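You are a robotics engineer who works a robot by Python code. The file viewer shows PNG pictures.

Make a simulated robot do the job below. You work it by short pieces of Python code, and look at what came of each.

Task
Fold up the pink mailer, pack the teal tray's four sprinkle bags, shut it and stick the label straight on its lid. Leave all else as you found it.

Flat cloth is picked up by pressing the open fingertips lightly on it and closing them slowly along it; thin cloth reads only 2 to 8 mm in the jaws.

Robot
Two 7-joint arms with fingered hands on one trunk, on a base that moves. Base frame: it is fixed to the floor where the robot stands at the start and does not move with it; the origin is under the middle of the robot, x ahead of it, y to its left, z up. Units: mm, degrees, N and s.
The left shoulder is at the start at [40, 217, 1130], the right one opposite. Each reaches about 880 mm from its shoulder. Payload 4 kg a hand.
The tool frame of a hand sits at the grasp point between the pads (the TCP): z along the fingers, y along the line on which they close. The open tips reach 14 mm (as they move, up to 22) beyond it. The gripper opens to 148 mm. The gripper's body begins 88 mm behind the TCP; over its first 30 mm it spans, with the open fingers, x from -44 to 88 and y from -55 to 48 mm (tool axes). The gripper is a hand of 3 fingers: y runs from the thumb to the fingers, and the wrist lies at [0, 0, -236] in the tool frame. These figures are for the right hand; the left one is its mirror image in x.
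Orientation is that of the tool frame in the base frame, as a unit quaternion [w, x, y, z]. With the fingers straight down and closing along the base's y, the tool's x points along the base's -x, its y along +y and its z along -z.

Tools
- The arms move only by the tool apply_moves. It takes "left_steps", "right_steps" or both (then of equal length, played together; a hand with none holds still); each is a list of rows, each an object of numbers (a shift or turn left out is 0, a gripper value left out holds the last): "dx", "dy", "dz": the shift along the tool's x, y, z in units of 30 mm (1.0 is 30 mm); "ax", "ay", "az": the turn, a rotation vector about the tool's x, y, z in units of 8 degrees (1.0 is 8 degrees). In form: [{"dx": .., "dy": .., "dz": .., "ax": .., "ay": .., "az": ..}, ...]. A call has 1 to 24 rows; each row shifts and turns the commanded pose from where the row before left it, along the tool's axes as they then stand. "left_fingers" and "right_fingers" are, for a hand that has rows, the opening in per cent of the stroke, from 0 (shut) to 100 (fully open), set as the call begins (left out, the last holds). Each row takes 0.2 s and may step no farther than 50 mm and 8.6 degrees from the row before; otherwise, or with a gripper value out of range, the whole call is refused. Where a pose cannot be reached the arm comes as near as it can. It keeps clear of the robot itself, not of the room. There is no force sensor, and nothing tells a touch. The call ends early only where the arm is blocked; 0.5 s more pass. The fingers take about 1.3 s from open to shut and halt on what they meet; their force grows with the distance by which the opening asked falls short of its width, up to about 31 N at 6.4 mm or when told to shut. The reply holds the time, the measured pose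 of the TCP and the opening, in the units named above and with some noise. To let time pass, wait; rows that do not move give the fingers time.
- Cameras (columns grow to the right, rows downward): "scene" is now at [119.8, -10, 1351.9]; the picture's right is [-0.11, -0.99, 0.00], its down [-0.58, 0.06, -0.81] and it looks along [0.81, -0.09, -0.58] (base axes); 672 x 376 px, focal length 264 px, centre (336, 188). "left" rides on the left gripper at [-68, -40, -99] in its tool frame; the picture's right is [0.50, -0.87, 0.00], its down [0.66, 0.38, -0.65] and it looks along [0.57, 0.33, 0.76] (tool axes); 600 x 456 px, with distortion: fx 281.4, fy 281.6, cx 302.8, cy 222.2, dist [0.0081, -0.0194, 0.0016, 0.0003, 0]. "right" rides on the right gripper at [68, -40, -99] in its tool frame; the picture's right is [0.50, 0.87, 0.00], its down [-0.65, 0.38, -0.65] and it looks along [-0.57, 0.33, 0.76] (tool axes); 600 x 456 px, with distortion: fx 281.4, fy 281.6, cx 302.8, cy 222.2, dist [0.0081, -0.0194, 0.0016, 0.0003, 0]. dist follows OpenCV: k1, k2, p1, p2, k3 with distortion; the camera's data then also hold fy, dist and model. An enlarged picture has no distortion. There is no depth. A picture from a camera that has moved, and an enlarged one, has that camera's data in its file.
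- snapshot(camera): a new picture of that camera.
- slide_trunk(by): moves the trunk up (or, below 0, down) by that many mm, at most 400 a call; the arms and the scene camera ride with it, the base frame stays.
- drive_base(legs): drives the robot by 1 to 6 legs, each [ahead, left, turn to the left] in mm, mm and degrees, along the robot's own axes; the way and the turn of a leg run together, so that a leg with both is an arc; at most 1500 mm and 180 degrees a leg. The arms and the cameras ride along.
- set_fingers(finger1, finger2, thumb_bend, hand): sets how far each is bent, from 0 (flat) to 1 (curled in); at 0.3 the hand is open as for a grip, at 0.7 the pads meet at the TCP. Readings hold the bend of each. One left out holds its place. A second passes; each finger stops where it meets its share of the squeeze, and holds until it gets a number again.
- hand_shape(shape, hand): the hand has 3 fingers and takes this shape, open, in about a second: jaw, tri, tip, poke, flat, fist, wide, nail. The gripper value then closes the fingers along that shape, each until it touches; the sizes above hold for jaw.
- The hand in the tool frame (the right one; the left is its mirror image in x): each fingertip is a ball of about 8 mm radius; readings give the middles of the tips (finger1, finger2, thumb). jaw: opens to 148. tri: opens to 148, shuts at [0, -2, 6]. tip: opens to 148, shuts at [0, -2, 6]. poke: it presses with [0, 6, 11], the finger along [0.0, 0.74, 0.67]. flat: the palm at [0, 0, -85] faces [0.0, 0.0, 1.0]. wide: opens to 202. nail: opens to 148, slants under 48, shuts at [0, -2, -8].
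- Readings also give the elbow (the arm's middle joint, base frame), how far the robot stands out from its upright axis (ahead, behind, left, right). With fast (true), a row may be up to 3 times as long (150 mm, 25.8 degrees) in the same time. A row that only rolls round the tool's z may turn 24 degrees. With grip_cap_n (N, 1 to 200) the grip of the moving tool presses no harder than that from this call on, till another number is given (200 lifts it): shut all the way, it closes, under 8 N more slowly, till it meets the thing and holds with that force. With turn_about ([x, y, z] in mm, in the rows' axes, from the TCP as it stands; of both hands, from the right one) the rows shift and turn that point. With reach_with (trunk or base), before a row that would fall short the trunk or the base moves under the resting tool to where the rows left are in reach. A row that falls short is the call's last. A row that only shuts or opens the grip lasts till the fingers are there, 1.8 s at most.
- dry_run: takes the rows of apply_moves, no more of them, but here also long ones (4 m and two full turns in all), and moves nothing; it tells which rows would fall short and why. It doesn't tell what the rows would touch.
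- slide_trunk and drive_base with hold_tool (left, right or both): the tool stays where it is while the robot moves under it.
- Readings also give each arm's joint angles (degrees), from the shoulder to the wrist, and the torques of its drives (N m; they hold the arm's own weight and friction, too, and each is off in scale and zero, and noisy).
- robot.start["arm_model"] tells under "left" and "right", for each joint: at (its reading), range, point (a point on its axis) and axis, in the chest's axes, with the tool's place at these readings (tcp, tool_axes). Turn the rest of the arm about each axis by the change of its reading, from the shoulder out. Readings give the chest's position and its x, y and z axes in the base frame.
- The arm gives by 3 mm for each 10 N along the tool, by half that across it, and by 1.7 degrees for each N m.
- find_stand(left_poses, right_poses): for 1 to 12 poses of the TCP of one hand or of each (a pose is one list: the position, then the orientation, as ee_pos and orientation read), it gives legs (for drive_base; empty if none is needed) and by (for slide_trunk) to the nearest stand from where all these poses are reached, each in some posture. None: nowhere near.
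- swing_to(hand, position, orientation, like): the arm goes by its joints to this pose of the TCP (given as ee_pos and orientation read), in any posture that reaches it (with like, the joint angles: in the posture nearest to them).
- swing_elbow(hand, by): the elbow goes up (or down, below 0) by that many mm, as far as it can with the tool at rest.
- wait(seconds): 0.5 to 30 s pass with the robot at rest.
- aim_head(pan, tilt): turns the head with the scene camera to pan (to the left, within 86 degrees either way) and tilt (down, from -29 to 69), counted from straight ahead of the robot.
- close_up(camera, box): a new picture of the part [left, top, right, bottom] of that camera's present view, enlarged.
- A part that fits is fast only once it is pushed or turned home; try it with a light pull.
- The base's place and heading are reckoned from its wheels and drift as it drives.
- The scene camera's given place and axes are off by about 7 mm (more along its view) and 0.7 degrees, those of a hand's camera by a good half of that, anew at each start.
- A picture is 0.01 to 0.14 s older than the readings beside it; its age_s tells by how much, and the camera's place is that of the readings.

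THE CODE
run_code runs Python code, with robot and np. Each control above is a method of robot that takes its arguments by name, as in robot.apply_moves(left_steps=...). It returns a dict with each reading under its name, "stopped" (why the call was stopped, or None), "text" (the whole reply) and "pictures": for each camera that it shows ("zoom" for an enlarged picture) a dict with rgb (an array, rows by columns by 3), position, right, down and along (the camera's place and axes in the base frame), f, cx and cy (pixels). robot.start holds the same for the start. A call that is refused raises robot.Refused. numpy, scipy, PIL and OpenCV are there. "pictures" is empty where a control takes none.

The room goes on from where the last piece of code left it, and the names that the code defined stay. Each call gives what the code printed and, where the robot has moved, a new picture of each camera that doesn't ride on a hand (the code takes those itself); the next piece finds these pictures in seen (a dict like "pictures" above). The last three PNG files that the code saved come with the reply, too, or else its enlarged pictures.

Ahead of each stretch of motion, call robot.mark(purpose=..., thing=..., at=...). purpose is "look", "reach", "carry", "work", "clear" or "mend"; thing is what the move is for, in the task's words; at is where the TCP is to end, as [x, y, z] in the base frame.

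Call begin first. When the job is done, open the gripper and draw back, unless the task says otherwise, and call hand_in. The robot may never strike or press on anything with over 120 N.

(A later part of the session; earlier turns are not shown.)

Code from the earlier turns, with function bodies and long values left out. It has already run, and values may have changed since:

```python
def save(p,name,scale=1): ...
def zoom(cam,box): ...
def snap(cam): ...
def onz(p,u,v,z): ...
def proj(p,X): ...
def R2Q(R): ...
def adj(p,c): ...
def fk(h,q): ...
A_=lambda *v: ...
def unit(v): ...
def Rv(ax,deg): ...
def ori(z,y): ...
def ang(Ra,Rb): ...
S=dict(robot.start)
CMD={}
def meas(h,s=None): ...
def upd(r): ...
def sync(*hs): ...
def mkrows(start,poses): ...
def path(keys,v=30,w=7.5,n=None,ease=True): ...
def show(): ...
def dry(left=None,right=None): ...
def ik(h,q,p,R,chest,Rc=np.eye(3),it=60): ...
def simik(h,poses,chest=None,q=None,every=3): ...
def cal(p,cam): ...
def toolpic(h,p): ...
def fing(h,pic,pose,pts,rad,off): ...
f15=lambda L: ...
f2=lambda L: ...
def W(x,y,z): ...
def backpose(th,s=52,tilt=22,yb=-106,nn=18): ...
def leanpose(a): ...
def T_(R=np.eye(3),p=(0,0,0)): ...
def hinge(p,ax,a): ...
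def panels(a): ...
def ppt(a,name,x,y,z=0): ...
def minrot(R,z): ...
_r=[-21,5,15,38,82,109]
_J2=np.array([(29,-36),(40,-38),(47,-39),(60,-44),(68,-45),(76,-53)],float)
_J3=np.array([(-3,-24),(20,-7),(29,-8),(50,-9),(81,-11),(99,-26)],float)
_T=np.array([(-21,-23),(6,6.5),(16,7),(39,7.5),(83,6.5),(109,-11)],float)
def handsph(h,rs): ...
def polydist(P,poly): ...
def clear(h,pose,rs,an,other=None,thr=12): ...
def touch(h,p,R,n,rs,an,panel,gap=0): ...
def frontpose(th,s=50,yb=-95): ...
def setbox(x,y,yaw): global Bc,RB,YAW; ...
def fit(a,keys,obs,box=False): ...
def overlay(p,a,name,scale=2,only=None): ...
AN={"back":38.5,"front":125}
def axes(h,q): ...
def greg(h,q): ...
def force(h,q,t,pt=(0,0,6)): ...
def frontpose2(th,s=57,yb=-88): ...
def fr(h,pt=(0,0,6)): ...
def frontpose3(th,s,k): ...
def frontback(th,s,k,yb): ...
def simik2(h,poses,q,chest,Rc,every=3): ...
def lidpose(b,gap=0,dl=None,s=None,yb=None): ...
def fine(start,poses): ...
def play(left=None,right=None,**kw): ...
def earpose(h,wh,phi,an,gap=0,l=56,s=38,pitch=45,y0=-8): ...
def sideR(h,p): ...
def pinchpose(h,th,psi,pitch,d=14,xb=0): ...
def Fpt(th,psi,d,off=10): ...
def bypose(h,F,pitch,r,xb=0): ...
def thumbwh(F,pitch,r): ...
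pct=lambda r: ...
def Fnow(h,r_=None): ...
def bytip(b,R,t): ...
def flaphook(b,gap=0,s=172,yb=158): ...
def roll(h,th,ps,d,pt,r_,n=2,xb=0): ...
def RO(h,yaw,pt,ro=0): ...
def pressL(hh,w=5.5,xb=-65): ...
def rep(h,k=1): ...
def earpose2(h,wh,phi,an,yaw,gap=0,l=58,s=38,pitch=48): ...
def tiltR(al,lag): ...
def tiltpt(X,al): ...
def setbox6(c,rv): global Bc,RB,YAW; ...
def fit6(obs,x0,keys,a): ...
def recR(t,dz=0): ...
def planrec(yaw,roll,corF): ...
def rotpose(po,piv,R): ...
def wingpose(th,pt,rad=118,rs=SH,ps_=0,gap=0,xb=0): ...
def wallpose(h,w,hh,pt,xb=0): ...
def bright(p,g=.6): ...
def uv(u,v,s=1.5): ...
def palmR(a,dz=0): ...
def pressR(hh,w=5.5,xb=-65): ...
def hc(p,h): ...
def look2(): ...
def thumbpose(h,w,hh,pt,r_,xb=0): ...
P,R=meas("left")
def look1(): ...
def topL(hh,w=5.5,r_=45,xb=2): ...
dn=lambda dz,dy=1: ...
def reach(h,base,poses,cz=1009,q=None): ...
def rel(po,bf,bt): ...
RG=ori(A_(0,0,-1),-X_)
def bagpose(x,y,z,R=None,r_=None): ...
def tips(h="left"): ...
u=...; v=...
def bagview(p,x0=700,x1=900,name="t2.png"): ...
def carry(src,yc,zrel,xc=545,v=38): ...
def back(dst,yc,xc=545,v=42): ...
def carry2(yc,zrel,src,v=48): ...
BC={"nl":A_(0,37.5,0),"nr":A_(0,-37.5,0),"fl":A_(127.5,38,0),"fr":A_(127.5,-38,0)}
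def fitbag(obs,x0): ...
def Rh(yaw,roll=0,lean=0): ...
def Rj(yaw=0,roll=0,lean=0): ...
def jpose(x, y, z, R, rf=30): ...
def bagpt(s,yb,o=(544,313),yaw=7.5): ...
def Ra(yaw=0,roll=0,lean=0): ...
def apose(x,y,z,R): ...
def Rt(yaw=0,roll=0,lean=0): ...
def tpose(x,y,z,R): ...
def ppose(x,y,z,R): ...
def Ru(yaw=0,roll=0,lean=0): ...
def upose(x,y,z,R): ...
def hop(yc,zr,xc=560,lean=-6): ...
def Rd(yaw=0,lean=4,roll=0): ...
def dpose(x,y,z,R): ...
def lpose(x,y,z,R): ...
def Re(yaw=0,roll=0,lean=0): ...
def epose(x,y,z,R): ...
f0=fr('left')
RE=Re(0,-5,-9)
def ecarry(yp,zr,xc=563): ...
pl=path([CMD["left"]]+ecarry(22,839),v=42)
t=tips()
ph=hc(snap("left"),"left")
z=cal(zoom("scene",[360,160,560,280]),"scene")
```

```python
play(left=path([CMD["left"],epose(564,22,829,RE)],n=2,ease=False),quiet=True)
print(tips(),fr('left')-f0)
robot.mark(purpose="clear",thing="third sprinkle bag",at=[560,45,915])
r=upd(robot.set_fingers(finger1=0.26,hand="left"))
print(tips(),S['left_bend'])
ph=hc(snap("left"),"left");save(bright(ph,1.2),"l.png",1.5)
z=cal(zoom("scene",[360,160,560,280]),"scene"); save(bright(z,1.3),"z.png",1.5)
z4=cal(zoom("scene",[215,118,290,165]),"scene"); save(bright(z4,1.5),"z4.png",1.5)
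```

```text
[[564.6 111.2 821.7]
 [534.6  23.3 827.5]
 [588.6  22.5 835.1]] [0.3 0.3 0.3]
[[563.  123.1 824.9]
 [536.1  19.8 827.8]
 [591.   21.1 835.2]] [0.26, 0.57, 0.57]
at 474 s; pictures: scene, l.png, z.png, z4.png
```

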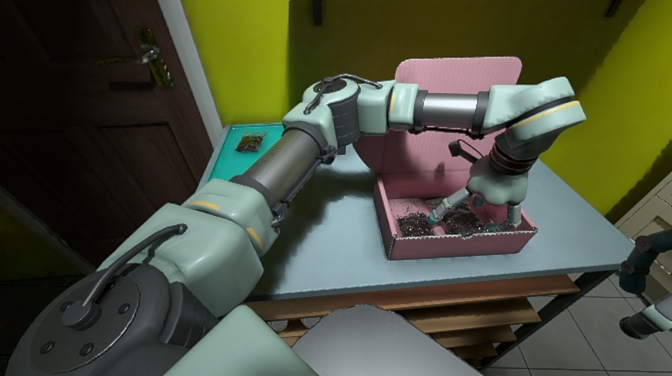

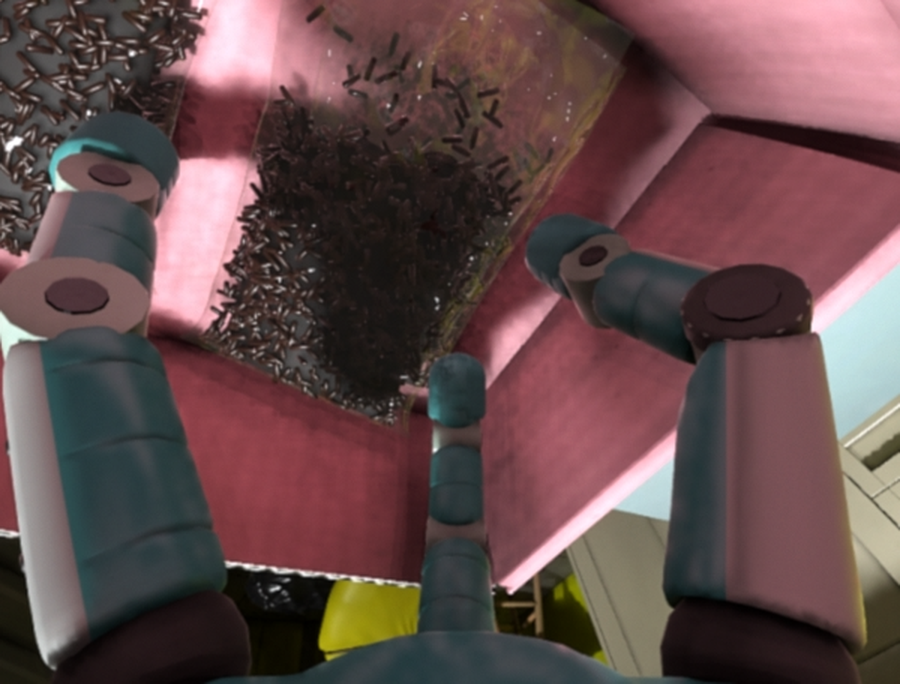

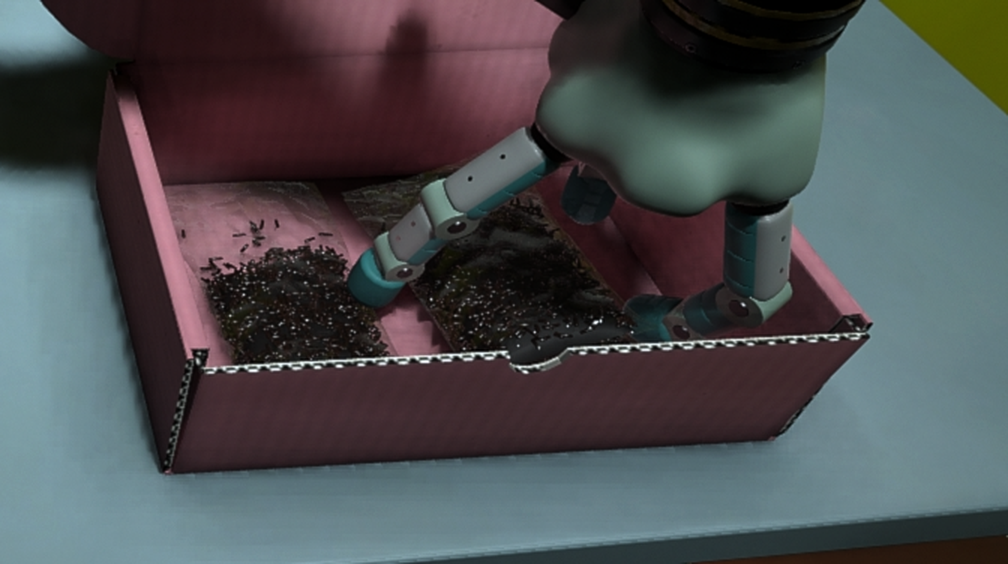

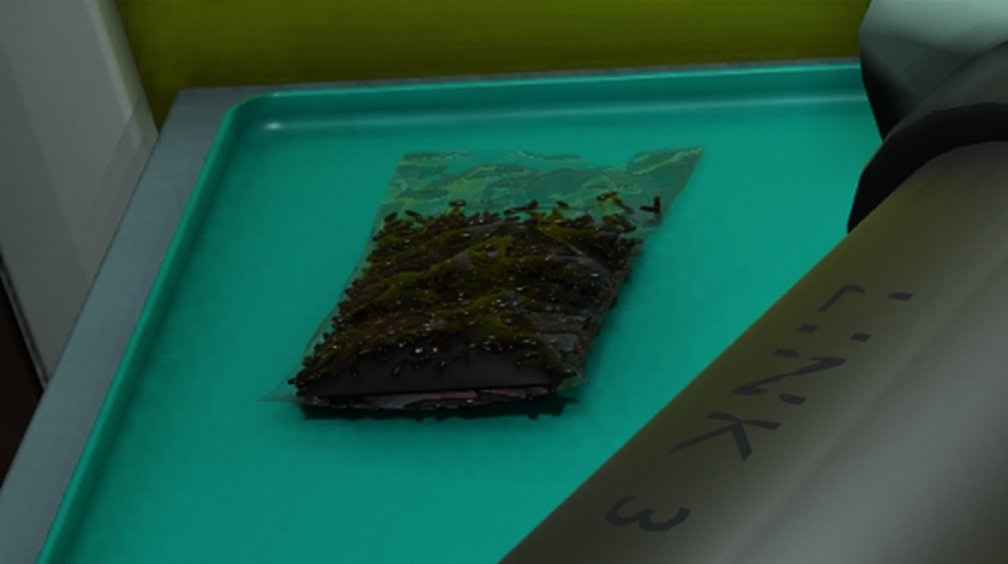

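```python
c={k:onz(z4,*uv(*u),zz) for k,u,zz in (("nl",(258,401),811.5),("nr",(592,382),814),("fl",(402,154),802),("fr",(705,148),804))}
nm=(c['nl']+c['nr'])/2;fm=(c['fl']+c['fr'])/2;yaw=np.degrees(np.arctan2(*(fm-nm)[1::-1]));print(nm,yaw,np.linalg.norm(fm-nm))
q=bagpt(30,-50,nm[:2],yaw);print(q)
k=[CMD["left"],epose(562,19,872,RE),epose(553,60,912,RE),epose(550,250,915,RE),epose(620,400,895,Re(0,-2,-5)),epose(q[0]-50,q[1]-4,862,Re(yaw)),epose(q[0],q[1],845,Re(yaw))]
pl=path(k,v=45);print(len(pl));_=dry(pl,None)
print([c for c in (clear("left",po,(88,31,31),AN,thr=10) for po in pl) if c])
robot.mark(purpose="reach",thing="fourth sprinkle bag",at=[905,505,819])
play(left=pl,quiet=True)
r=upd(robot.set_fingers(finger1=0.245,finger2=0.635,thumb_bend=0.635,hand="left"))
t=tips();print(t,S['left_bend'],S['left_fingertips']);f0=fr('left');print(f0)
ph=hc(snap("left"),"left");save(bright(ph,1.2),"l.png",1.5)
z=cal(zoom("scene",[215,115,290,165]),"scene"); save(bright(z,1.5),"z.png",1.5)
zb=cal(zoom("scene",[345,140,555,275]),"scene"); overlay(zb,AN,"o.png",1.6)
```

```text
[860.6 545.3 812.8] -4.042091314687989 125.96741423446998
[887.  493.3   0. ]
18
every row is in reach
left fingertips at the last pose, as now bent (base frame): [[896.0, 595.0, 848.0], [861.0, 494.0, 846.0], [916.0, 491.0, 846.0]]
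[]
[[897.  596.9 848.4]
 [871.5 499.8 843.7]
 [908.3 496.7 845. ]] [0.24, 0.63, 0.63] [[-76.7, 44.2, 2.2], [18.1, 11.1, 7.1], [0.1, -21.2, 5.8]]
[-0.6  1.2 -0.1]
at 481 s; pictures: scene, l.png, z.png, o.png
```

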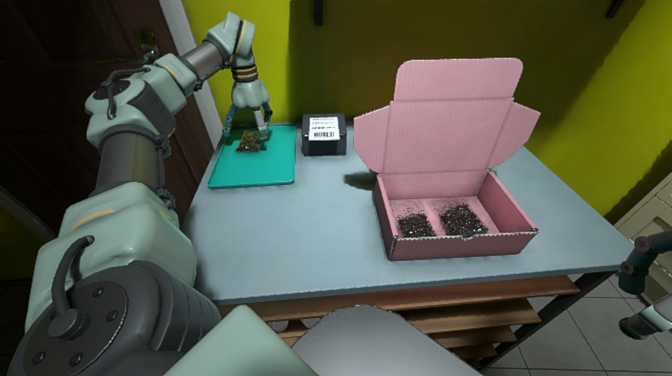

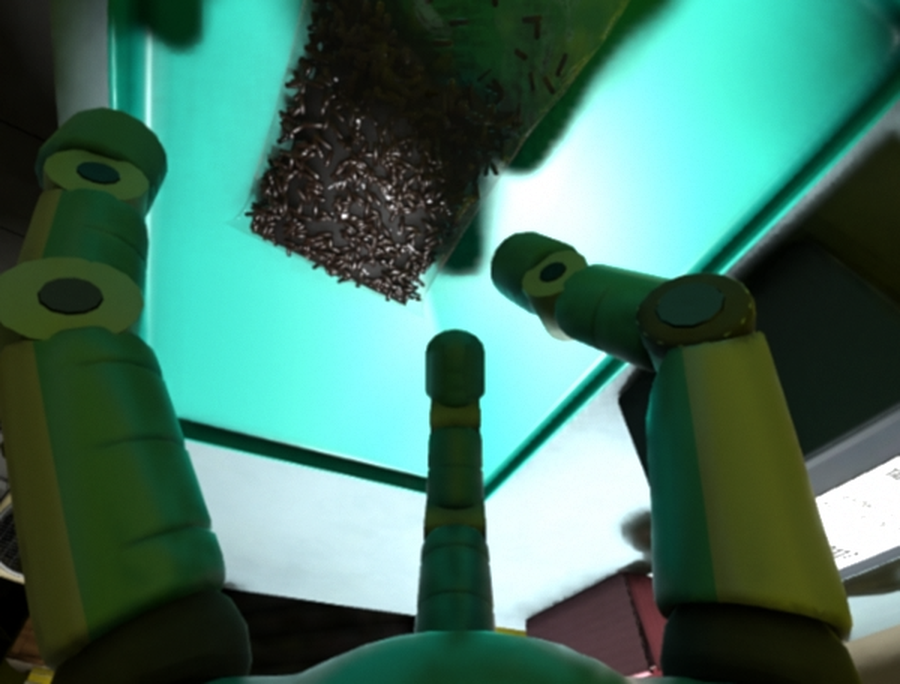

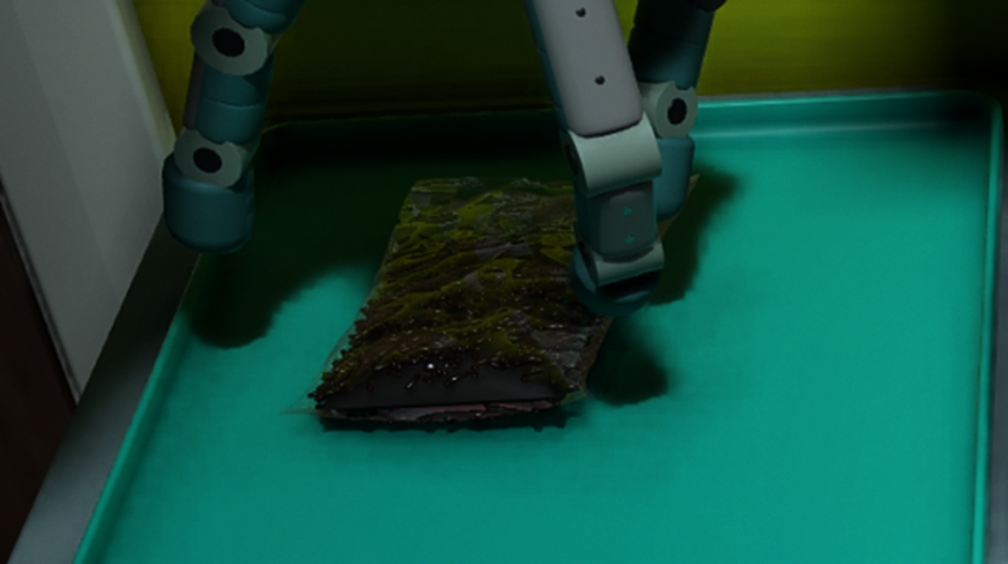

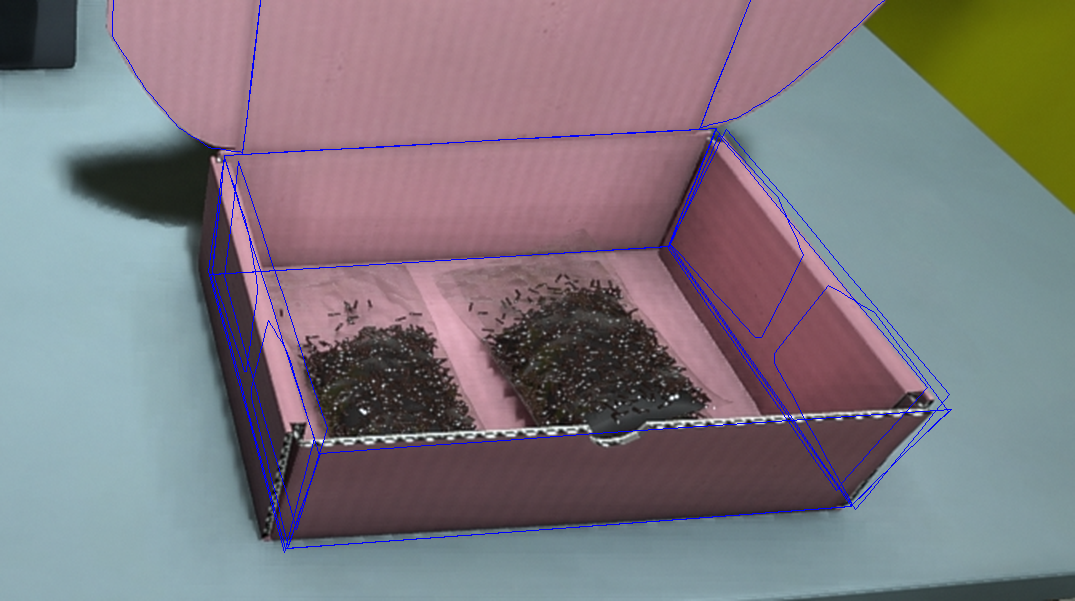

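```python
x,Rb=fitbag([(z,"nl",*uv(279,412)),(z,"nr",*uv(590,397)),(z,"fl",*uv(413,181)),(z,"fr",*uv(700,173)),(ph,"nl",*uv(227,222)),(ph,"nr",*uv(424,304))],[861,545,813,-4,4,-2])
yaw=x[3]
# pair now at r=21: its line lies 4.5 mm nearer the hand's axis than EM
q=bagpt(29,-53,x[:2],yaw);print(q)
R4=Re(yaw,-0.8,0)
play(left=path([CMD["left"],epose(q[0]-2,q[1]-1.5,828,R4),epose(q[0]-2,q[1]-1.5,812.6,R4)],v=10,ease=False),quiet=True,grip_cap_n=16)
t=tips();print(t,S['left_bend'],np.round((t-x[:3])@Rb,1),fr('left')-f0)
ph=hc(snap("left"),"left");save(bright(ph,1.2),"l.png",1.5)
z=cal(zoom("scene",[215,115,290,165]),"scene"); save(bright(z,1.5),"z.png",1.5)
```

```text
[862.9 546.4 811.7  -3.8   4.7  -0.9] rms 1.02 {'nl': array([865., 584., 811.]), 'nr': array([860., 509., 812.]), 'fl': array([992., 576., 801.]), 'fr': array([987., 500., 802.])}
tips in bag frame [[ 27.5  52.1  39.9]
 [  9.  -46.4  32.2]
 [ 45.7 -47.1  36.5]]
[888.3 491.5   0. ]
[[895.4 592.9 816.6]
 [870.3 495.3 814.4]
 [906.3 492.6 814.4]] [0.24, 0.63, 0.63] [[ 28.8  48.5   8.1]
 [ 10.5 -50.5   2.7]
 [ 46.5 -50.8   5.8]] [ 0.3 -0.3 -2.3]
at 482 s; pictures: scene, l.png, z.png
```

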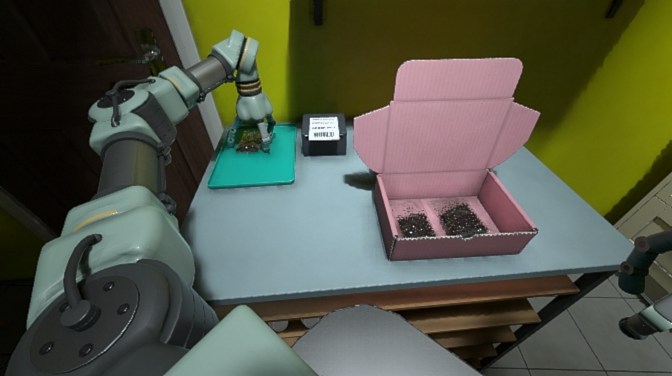

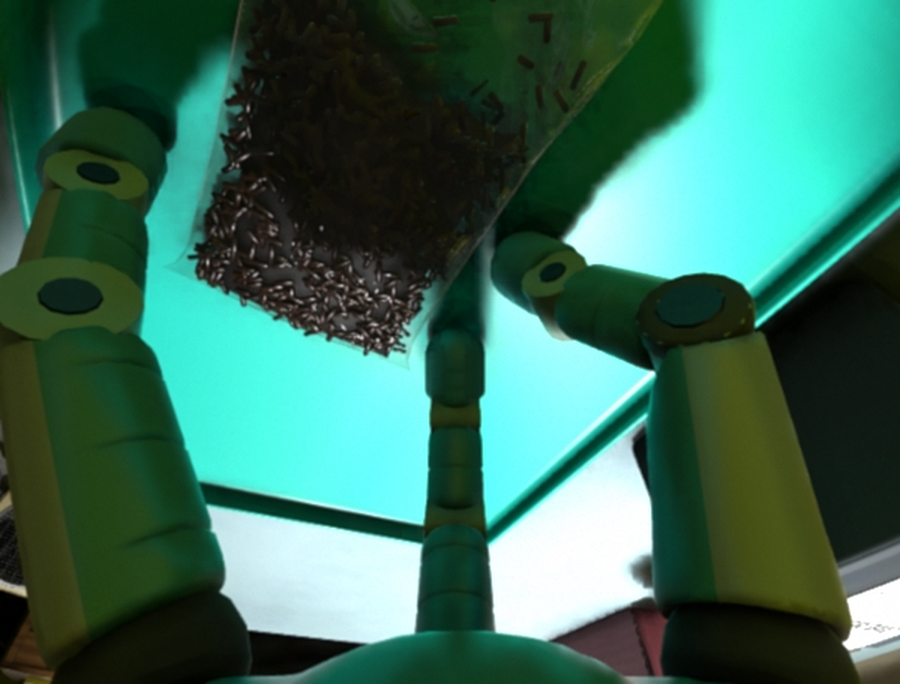

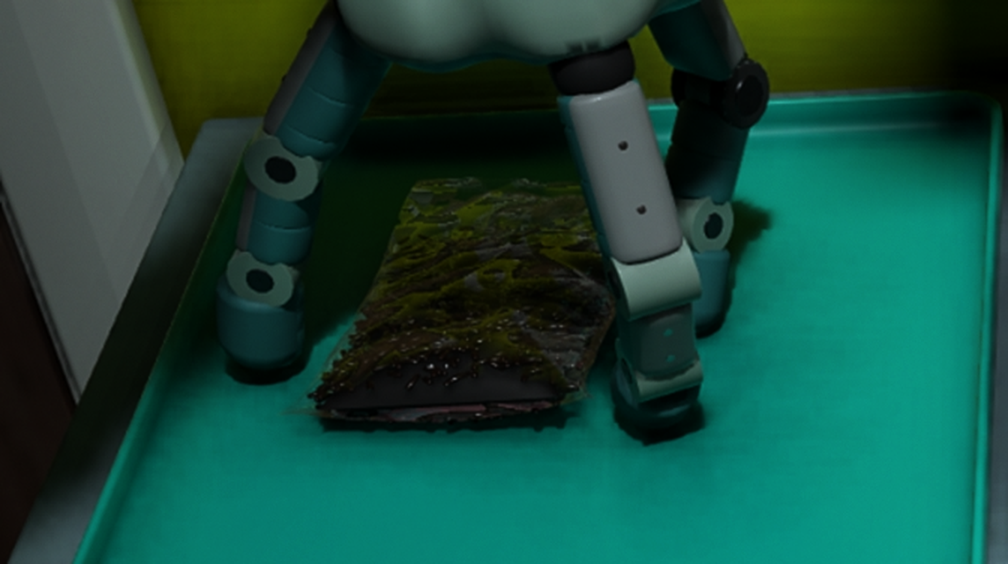

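```python
play(left=[epose(q[0]-2,q[1]+1.5,812.4,Re(yaw,-0.8,0.8))],quiet=True)
print(tips(),fr('left')-f0)
r=upd(robot.set_fingers(finger1=0.48,hand="left"))
t=tips();print(t,S['left_bend'],S['left_fingertips'],fr('left')-f0)
ph=hc(snap("left"),"left");save(bright(ph,1.2),"l.png",1.5)
z=cal(zoom("scene",[215,115,290,165]),"scene"); save(bright(z,1.5),"z.png",1.5)
```

```text
[[895.2 595.9 815.5]
 [869.9 497.9 812.7]
 [905.5 495.5 812.6]] [ 0.7  0.6 -3.7]
[[894.1 581.4 809.6]
 [872.2 500.8 813.3]
 [902.2 499.1 812.9]] [0.34, 0.64, 0.67] [[-63.3, 37.0, 9.8], [15.7, 9.8, 7.0], [0.2, -15.9, 7.2]] [ 0.3 -1.1 -4.2]
at 484 s; pictures: scene, l.png, z.png
```

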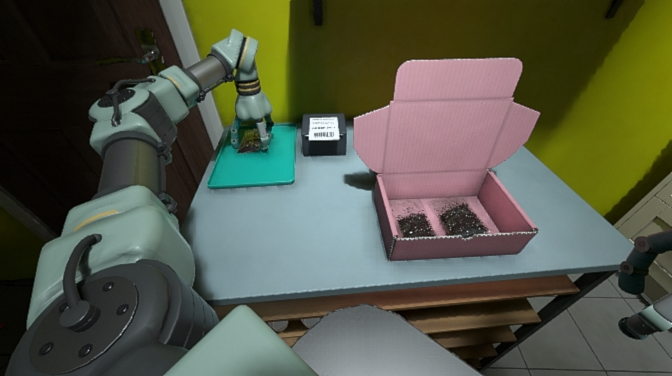

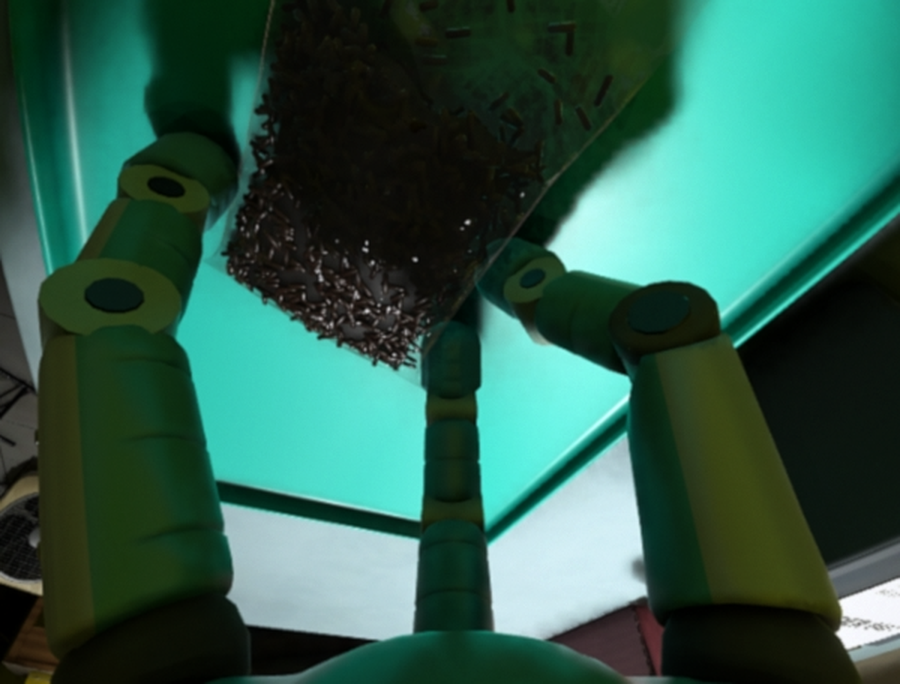

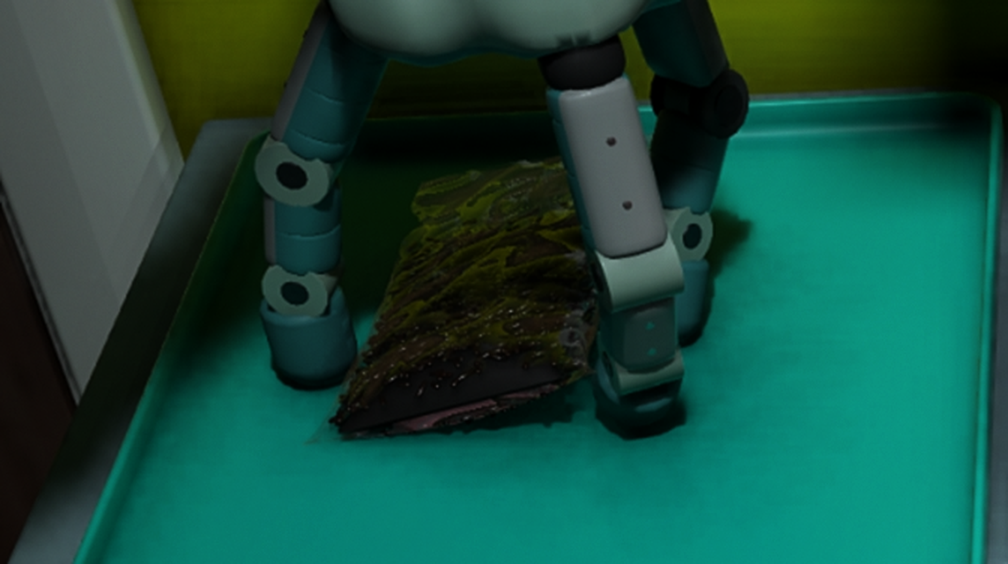

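```python
import inspect
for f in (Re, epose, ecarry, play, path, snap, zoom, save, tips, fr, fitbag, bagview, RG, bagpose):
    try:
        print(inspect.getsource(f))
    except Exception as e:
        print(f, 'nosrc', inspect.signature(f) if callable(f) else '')
show()
print(tips('left'))
```

```text
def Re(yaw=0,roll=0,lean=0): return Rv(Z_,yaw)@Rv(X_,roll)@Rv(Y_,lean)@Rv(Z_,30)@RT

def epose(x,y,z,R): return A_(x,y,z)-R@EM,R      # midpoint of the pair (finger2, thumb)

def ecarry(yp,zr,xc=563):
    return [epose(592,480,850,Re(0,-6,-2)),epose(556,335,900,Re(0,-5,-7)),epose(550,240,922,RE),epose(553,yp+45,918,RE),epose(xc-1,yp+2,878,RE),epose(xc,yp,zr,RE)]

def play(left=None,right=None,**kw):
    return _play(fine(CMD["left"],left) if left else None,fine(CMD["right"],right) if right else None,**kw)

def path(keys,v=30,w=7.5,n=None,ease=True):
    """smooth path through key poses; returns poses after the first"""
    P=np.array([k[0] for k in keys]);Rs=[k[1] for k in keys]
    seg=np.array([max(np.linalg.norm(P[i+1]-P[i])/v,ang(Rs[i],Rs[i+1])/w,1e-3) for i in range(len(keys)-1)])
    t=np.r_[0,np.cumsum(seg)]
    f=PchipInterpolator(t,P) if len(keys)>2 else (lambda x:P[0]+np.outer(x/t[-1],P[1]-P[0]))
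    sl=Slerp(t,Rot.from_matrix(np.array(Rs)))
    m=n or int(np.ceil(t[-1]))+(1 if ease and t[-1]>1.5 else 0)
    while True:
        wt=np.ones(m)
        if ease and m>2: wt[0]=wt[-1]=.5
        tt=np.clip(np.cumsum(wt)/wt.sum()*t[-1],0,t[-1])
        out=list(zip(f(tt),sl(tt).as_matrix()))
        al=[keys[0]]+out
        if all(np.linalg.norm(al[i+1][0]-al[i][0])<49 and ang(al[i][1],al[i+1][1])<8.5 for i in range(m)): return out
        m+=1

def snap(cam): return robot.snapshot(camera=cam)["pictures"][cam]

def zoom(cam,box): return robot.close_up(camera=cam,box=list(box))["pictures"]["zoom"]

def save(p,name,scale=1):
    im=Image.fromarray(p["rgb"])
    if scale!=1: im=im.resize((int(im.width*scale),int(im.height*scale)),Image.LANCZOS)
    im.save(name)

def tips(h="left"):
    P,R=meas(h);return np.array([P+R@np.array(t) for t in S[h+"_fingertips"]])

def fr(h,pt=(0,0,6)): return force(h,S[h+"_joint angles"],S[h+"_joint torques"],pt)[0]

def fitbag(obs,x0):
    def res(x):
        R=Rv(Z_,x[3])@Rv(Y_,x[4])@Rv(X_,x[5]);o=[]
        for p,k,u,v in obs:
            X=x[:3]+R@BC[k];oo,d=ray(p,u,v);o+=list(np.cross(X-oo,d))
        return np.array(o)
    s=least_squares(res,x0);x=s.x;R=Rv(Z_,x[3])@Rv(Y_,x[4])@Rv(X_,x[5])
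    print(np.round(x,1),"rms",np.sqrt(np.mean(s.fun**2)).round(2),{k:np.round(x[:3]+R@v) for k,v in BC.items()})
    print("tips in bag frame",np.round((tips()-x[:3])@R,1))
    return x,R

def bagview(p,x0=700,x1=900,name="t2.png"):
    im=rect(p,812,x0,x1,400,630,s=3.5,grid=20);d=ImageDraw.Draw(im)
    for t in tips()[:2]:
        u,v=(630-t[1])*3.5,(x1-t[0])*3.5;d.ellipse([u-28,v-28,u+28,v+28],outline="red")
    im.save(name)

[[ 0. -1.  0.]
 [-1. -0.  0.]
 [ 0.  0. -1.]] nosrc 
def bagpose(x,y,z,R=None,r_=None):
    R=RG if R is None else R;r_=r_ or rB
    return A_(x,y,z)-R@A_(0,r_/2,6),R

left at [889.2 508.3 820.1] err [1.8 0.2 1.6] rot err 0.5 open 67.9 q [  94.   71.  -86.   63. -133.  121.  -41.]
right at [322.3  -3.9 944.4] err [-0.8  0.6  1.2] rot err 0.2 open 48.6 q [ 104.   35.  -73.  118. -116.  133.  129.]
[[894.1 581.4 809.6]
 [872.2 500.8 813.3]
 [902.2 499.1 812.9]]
at 484 s; pictures: none, as the robot has not moved
```

```python
pl=snap("left");ps=snap("scene")
save(pl,"a.png",1.6);save(ps,"b.png",1.6)
P=np.array([870,545,812]);u,v=proj(ps,P)[:2] if True else 0
print(u,v)
z=zoom("scene",(u-60,v-40,u+60,v+40));save(z,"c.png")
print([k for k in S.keys()])
print(fr("left"))
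```

```text
Traceback (most recent call last):
  File "code288", line 3, in <module>
    P=np.array([870,545,812]);u,v=proj(ps,P)[:2] if True else 0
                              ^^^
ValueError: not enough values to unpack (expected 2, got 1)
at 484 s; pictures: a.png, b.png
```

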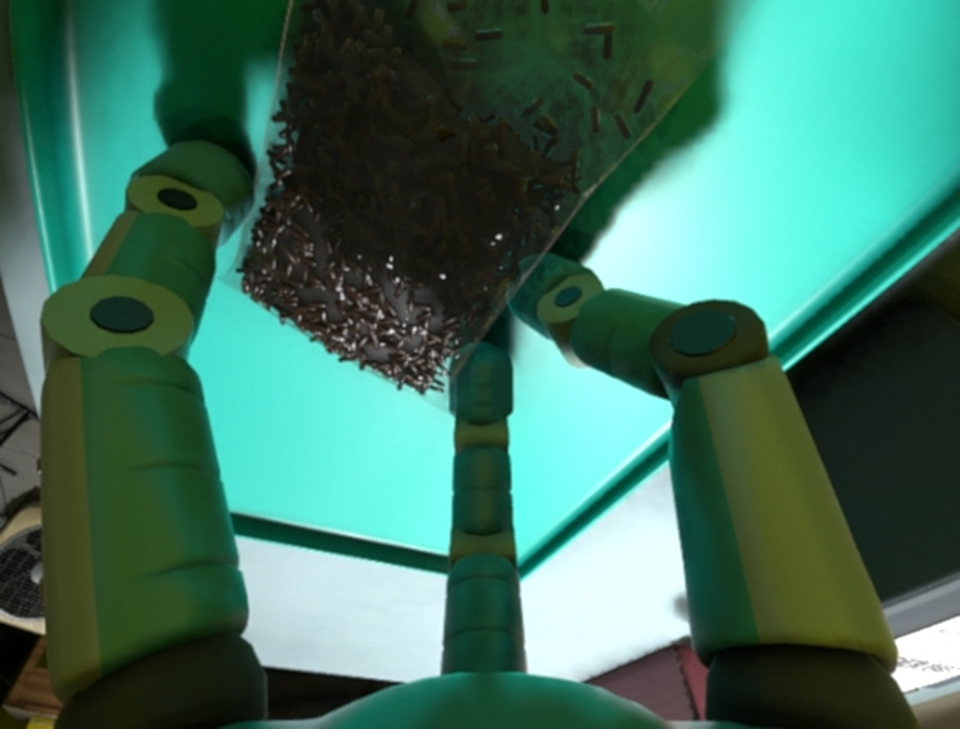

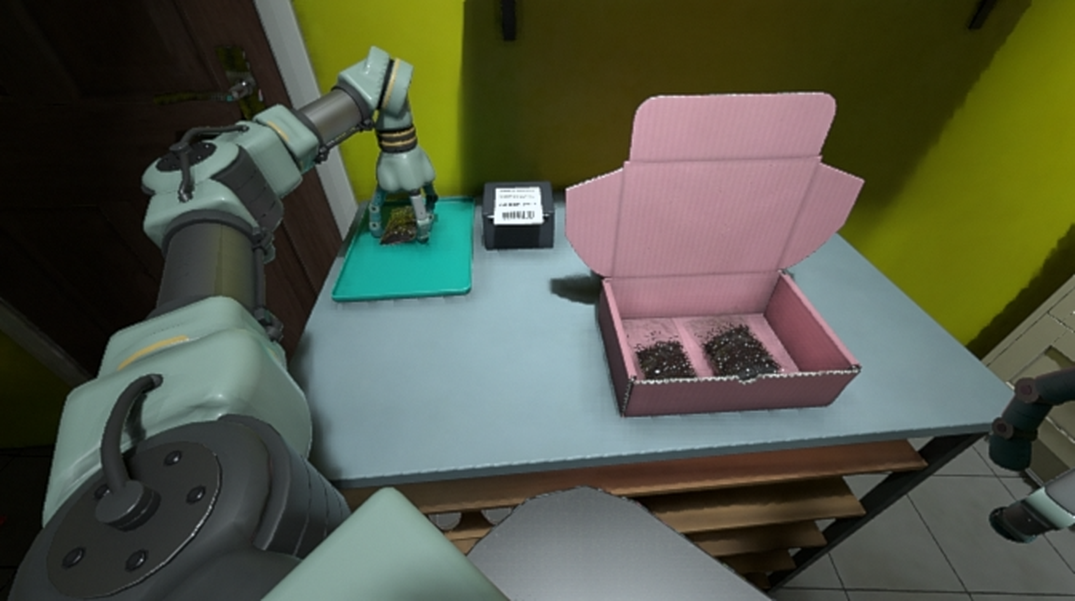

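```python
u,v=proj(ps,A_(890,545,815))[0]
print(u,v)
z=zoom("scene",(u-42,v-28,u+42,v+28));save(z,"c.png",1.4)
print({k:(S[k] if 'left' in k and ('bend' in k or 'finger' in k) else None) for k in S.keys() if 'left' in k})
print(fr("left"))
for f in (set,):pass
print(BC)
```

```text
243.83539277108304 144.3346289126787
{'left_ee_pos': None, 'left_orientation': None, 'left_opening': None, 'left_shape': None, 'left_bend': [0.34, 0.64, 0.67], 'left_fingertips': [[-63.3, 37.0, 9.8], [15.7, 9.8, 7.0], [0.2, -15.9, 7.2]], 'left_joint angles': None, 'left_joint torques': None, 'left_elbow': None, 'trunk travel left (down, up)': None, "left joints allow a turn about the tool's z of": None}
[-0.3  0.1 -4.2]
{'nl': array([ 0. , 37.5,  0. ]), 'nr': array([  0. , -37.5,   0. ]), 'fl': array([127.5,  38. ,   0. ]), 'fr': array([127.5, -38. ,   0. ])}
at 484 s; pictures: c.png
```

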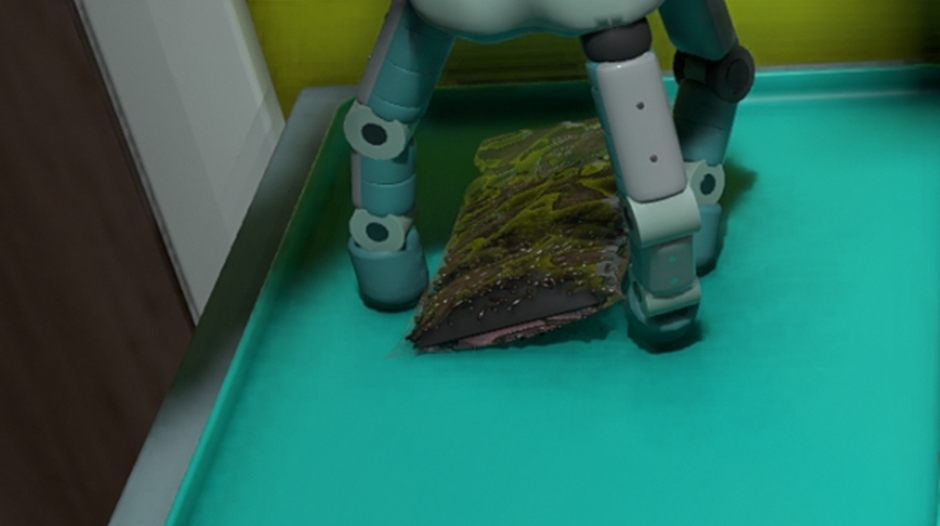

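```python
Rg=Rh(-4,0,-9)
hov=bagpose(905,541,840,Rg)
c=CMD["left"]
pp=[c,c,c]+path([c,(c[0]+A_(2,4,20),c[1]),hov],v=25,w=8)
print(len(pp),hov[0]);dry(pp)
robot.mark(purpose="mend",thing="sprinkle bag 4",at=list(map(float,hov[0])))
play(left=pp,lf=pct(76),grip_cap_n=16)
pl=hc(snap("left"),"left");save(pl,"a.png",1.6)
ps=snap("scene");u,v=proj(ps,A_(905,545,815))[0]
zs=cal(zoom("scene",(u-42,v-28,u+42,v+28)),"scene");save(zs,"c.png",1.4)
print(tips(),S["left_bend"])
```

```text
9 [930.4 539.2 850.1]
every row is in reach
left fingertips at the last pose, as now bent (base frame): [[902.0, 606.0, 836.0], [922.0, 525.0, 843.0], [949.0, 538.0, 847.0]]
left at [932.5 541.7 852.8] err [2.1 2.5 2.7] rot err 0.2 open 140.8 q [  95.   72.  -80.   60. -139.  117.  -15.]
right at [322.6  -3.7 944.4] err [-0.5  0.8  1.2] rot err 0.2 open 48.6 q [ 104.   35.  -73.  118. -116.  133.  129.]
[[ 898.2  615.2  839.6]
 [ 892.1  478.1  841.1]
 [1008.7  536.1  858.8]] [0.29, 0.33, 0.33]
at 488 s; pictures: scene, a.png, c.png
```

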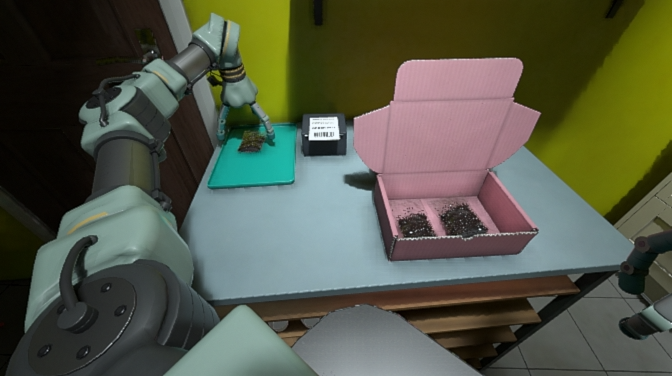

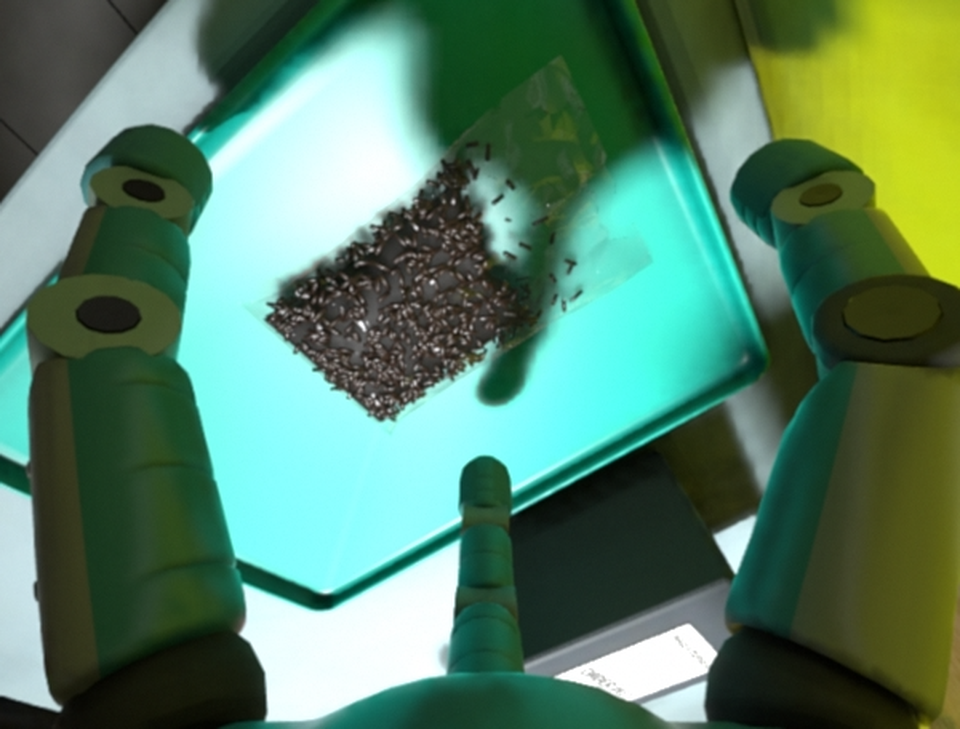

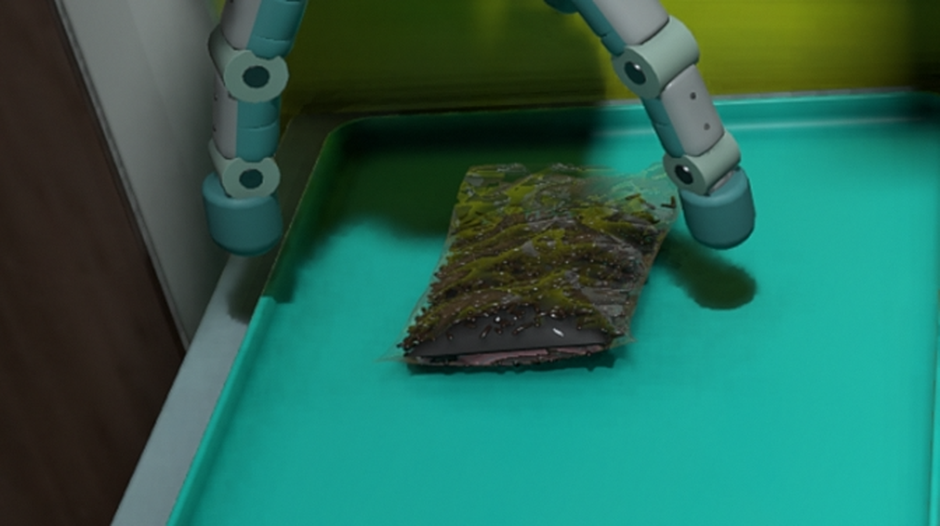

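```python
obs=[(pl,"nl",*uv(247,305,1.6)),(pl,"nr",*uv(391,434,1.6)),(pl,"fl",*uv(560,55,1.6)),(pl,"fr",*uv(652,262,1.6))]
obs2=[(zs,"nl",*uv(378,359,1.4)),(zs,"nr",*uv(635,339,1.4)),(zs,"fl",*uv(471,165,1.4))]
x4,Rb4=fitbag(obs,[863,544,812,-4,0,0])
x4,Rb4=fitbag(obs+obs2,[863,544,812,-4,0,0])
print(onz(zs,*uv(378,359,1.4),812),onz(zs,*uv(635,339,1.4),812))
z2=zoom("left",(130,20,430,290));save(z2,"a.png",1.3)
z3=zoom("scene",(u-12,v-2,u+26,v+20));save(z3,"c.png",1.3)
print(_r,_J2,_J3,_T)
```

```text
[863.7 541.7 814.8  -1.6   4.1  -4.4] rms 0.53 {'nl': array([865., 579., 812.]), 'nr': array([863., 504., 818.]), 'fl': array([992., 576., 803.]), 'fr': array([990., 500., 808.])}
tips in bag frame [[ 30.6  72.1  32.8]
 [ 28.2 -64.8  23.5]
 [141.5  -5.8  54.1]]
[863.1 540.5 812.7  -1.3   3.5  -3.8] rms 0.63 {'nl': array([864., 578., 810.]), 'nr': array([862., 503., 815.]), 'fl': array([991., 576., 802.]), 'fr': array([990., 500., 807.])}
tips in bag frame [[ 31.8  73.4  33.9]
 [ 28.6 -63.6  26.1]
 [142.6  -4.9  54.8]]
[861.4 577.1 812. ] [865.8 503.  812. ]
[-21, 5, 15, 38, 82, 109] [[ 29. -36.]
 [ 40. -38.]
 [ 47. -39.]
 [ 60. -44.]
 [ 68. -45.]
 [ 76. -53.]] [[ -3. -24.]
 [ 20.  -7.]
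 [ 29.  -8.]
 [ 50.  -9.]
 [ 81. -11.]
 [ 99. -26.]] [[-21.  -23. ]
 [  6.    6.5]
 [ 16.    7. ]
 [ 39.    7.5]
 [ 83.    6.5]
 [109.  -11. ]]
at 488 s; pictures: a.png, c.png
```

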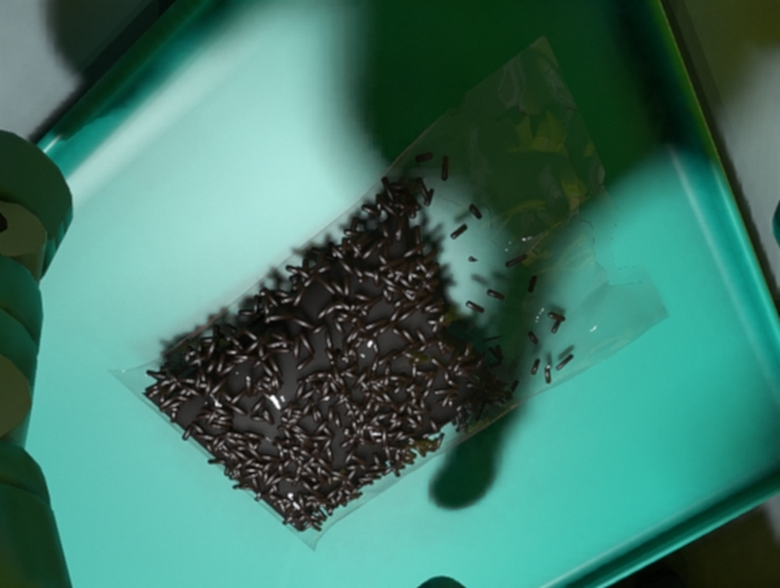

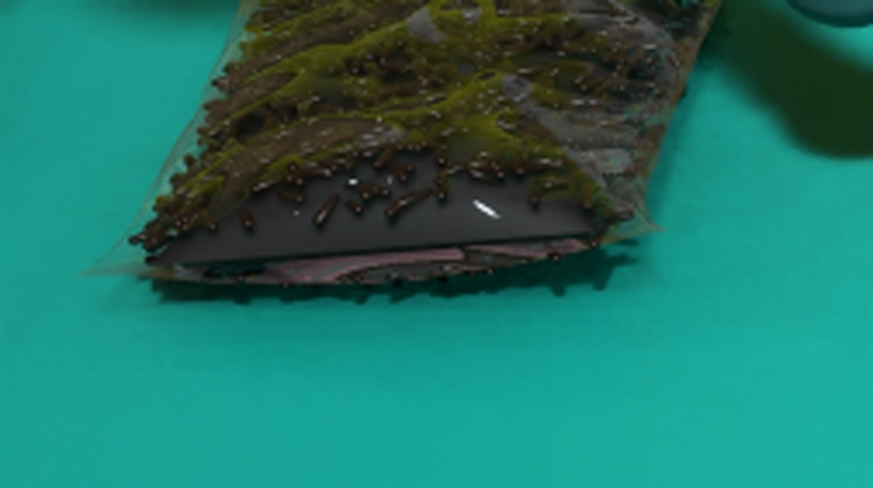

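```python
Rg=Rh(-1.5,0,-7)
tgt=bagpose(875.5,538.3,809.3,Rg)
c=CMD["left"]
pp=path([c,bagpose(879,538.5,826,Rg),tgt],v=14,w=5)
robot.mark(purpose="reach",thing="sprinkle bag 4",at=list(map(float,tgt[0])))
play(left=pp,lf=pct(63),grip_cap_n=14)
print(tips(),S["left_bend"],fr("left"))
pl=hc(snap("left"),"left");save(pl,"a.png",1.6)
ps=snap("scene");u,v=proj(ps,A_(880,541,815))[0]
zs=cal(zoom("scene",(u-30,v-20,u+30,v+20)),"scene");save(zs,"c.png",1.4)
```

```text
left at [900.6 539.1 822.6] err [-0.7  1.5  4.1] rot err 0.4 open 106.0 q [  90.   76.  -79.   69. -136.  115.   -6.]
right at [322.4  -3.7 944.4] err [-0.7  0.8  1.2] rot err 0.2 open 48.6 q [ 104.   35.  -73.  118. -116.  133.  129.]
[[872.5 593.3 813.9]
 [870.7 487.7 813.6]
 [964.2 537.5 824.8]] [0.41, 0.42, 0.41] [ 1.   0.4 -7.5]
at 489 s; pictures: scene, a.png, c.png
```

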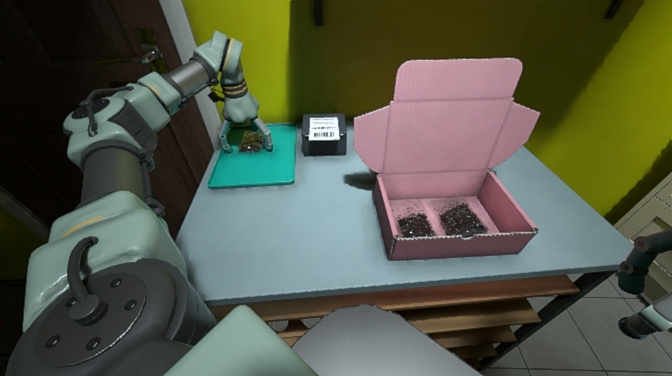

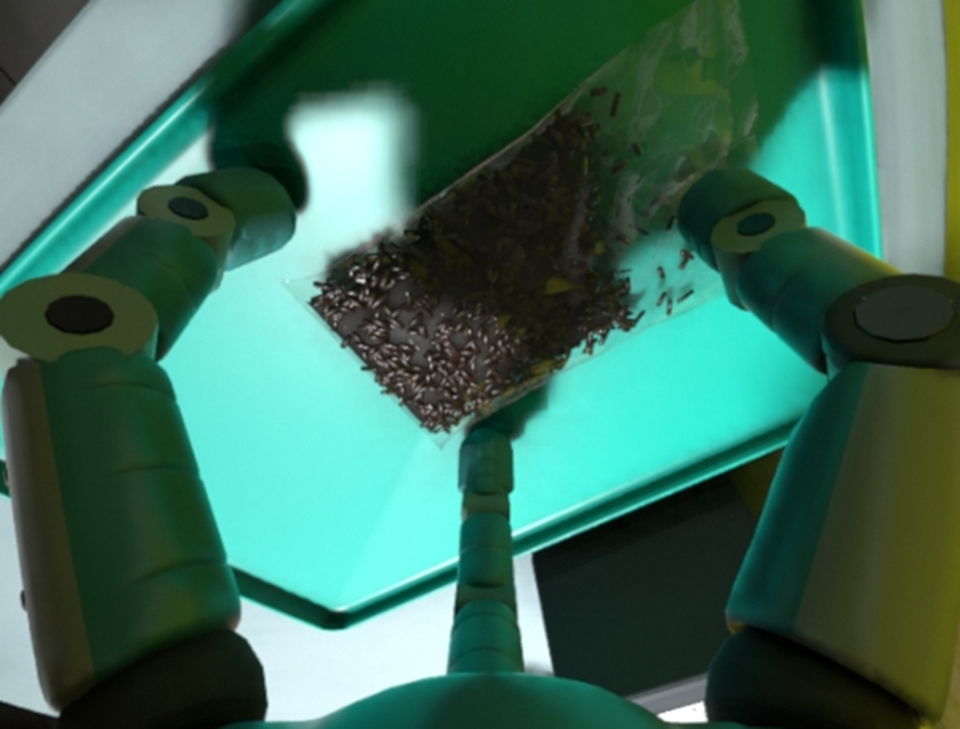

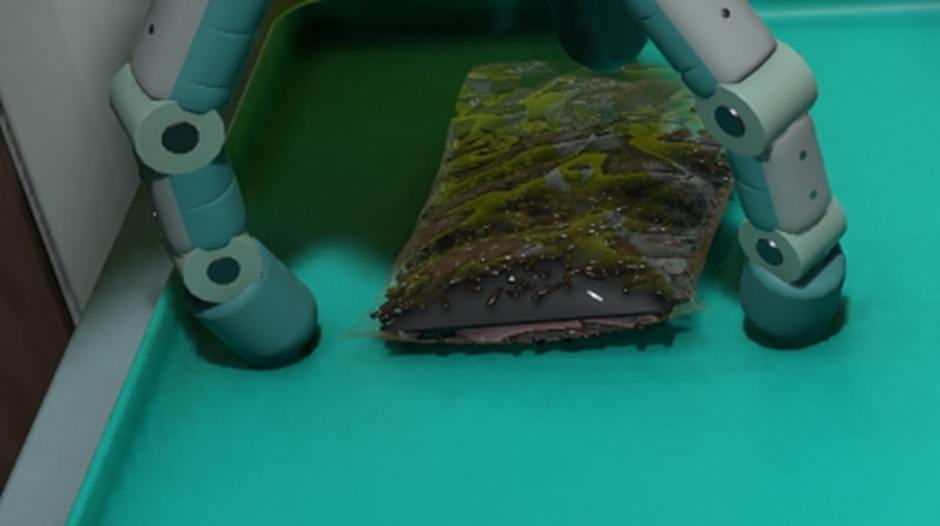

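```python
robot.mark(purpose="reach",thing="sprinkle bag 4",at=[903,538,820])
play(left=[bagpose(877.5,538.8,810.6,Rg)],quiet=True)
print(tips(),fr("left"))
upd(robot.set_fingers(finger1=0.56,finger2=0.56,hand="left"))
print(tips(),S["left_bend"],fr("left"))
pl=hc(snap("left"),"left");save(pl,"a.png",1.6)
zs=cal(zoom("scene",(u-30,v-20,u+30,v+20)),"scene");save(zs,"c.png",1.4)
```

```text
[[872.7 593.4 813.3]
 [870.2 481.9 813. ]
 [967.  536.5 825.1]] [ 1.   1.7 -6.3]
[[879.4 588.3 812.4]
 [884.3 508.9 813.2]
 [967.3 538.  823.4]] [0.44, 0.55, 0.43] [ 2.3  1.7 -6.7]
at 492 s; pictures: scene, a.png, c.png
```

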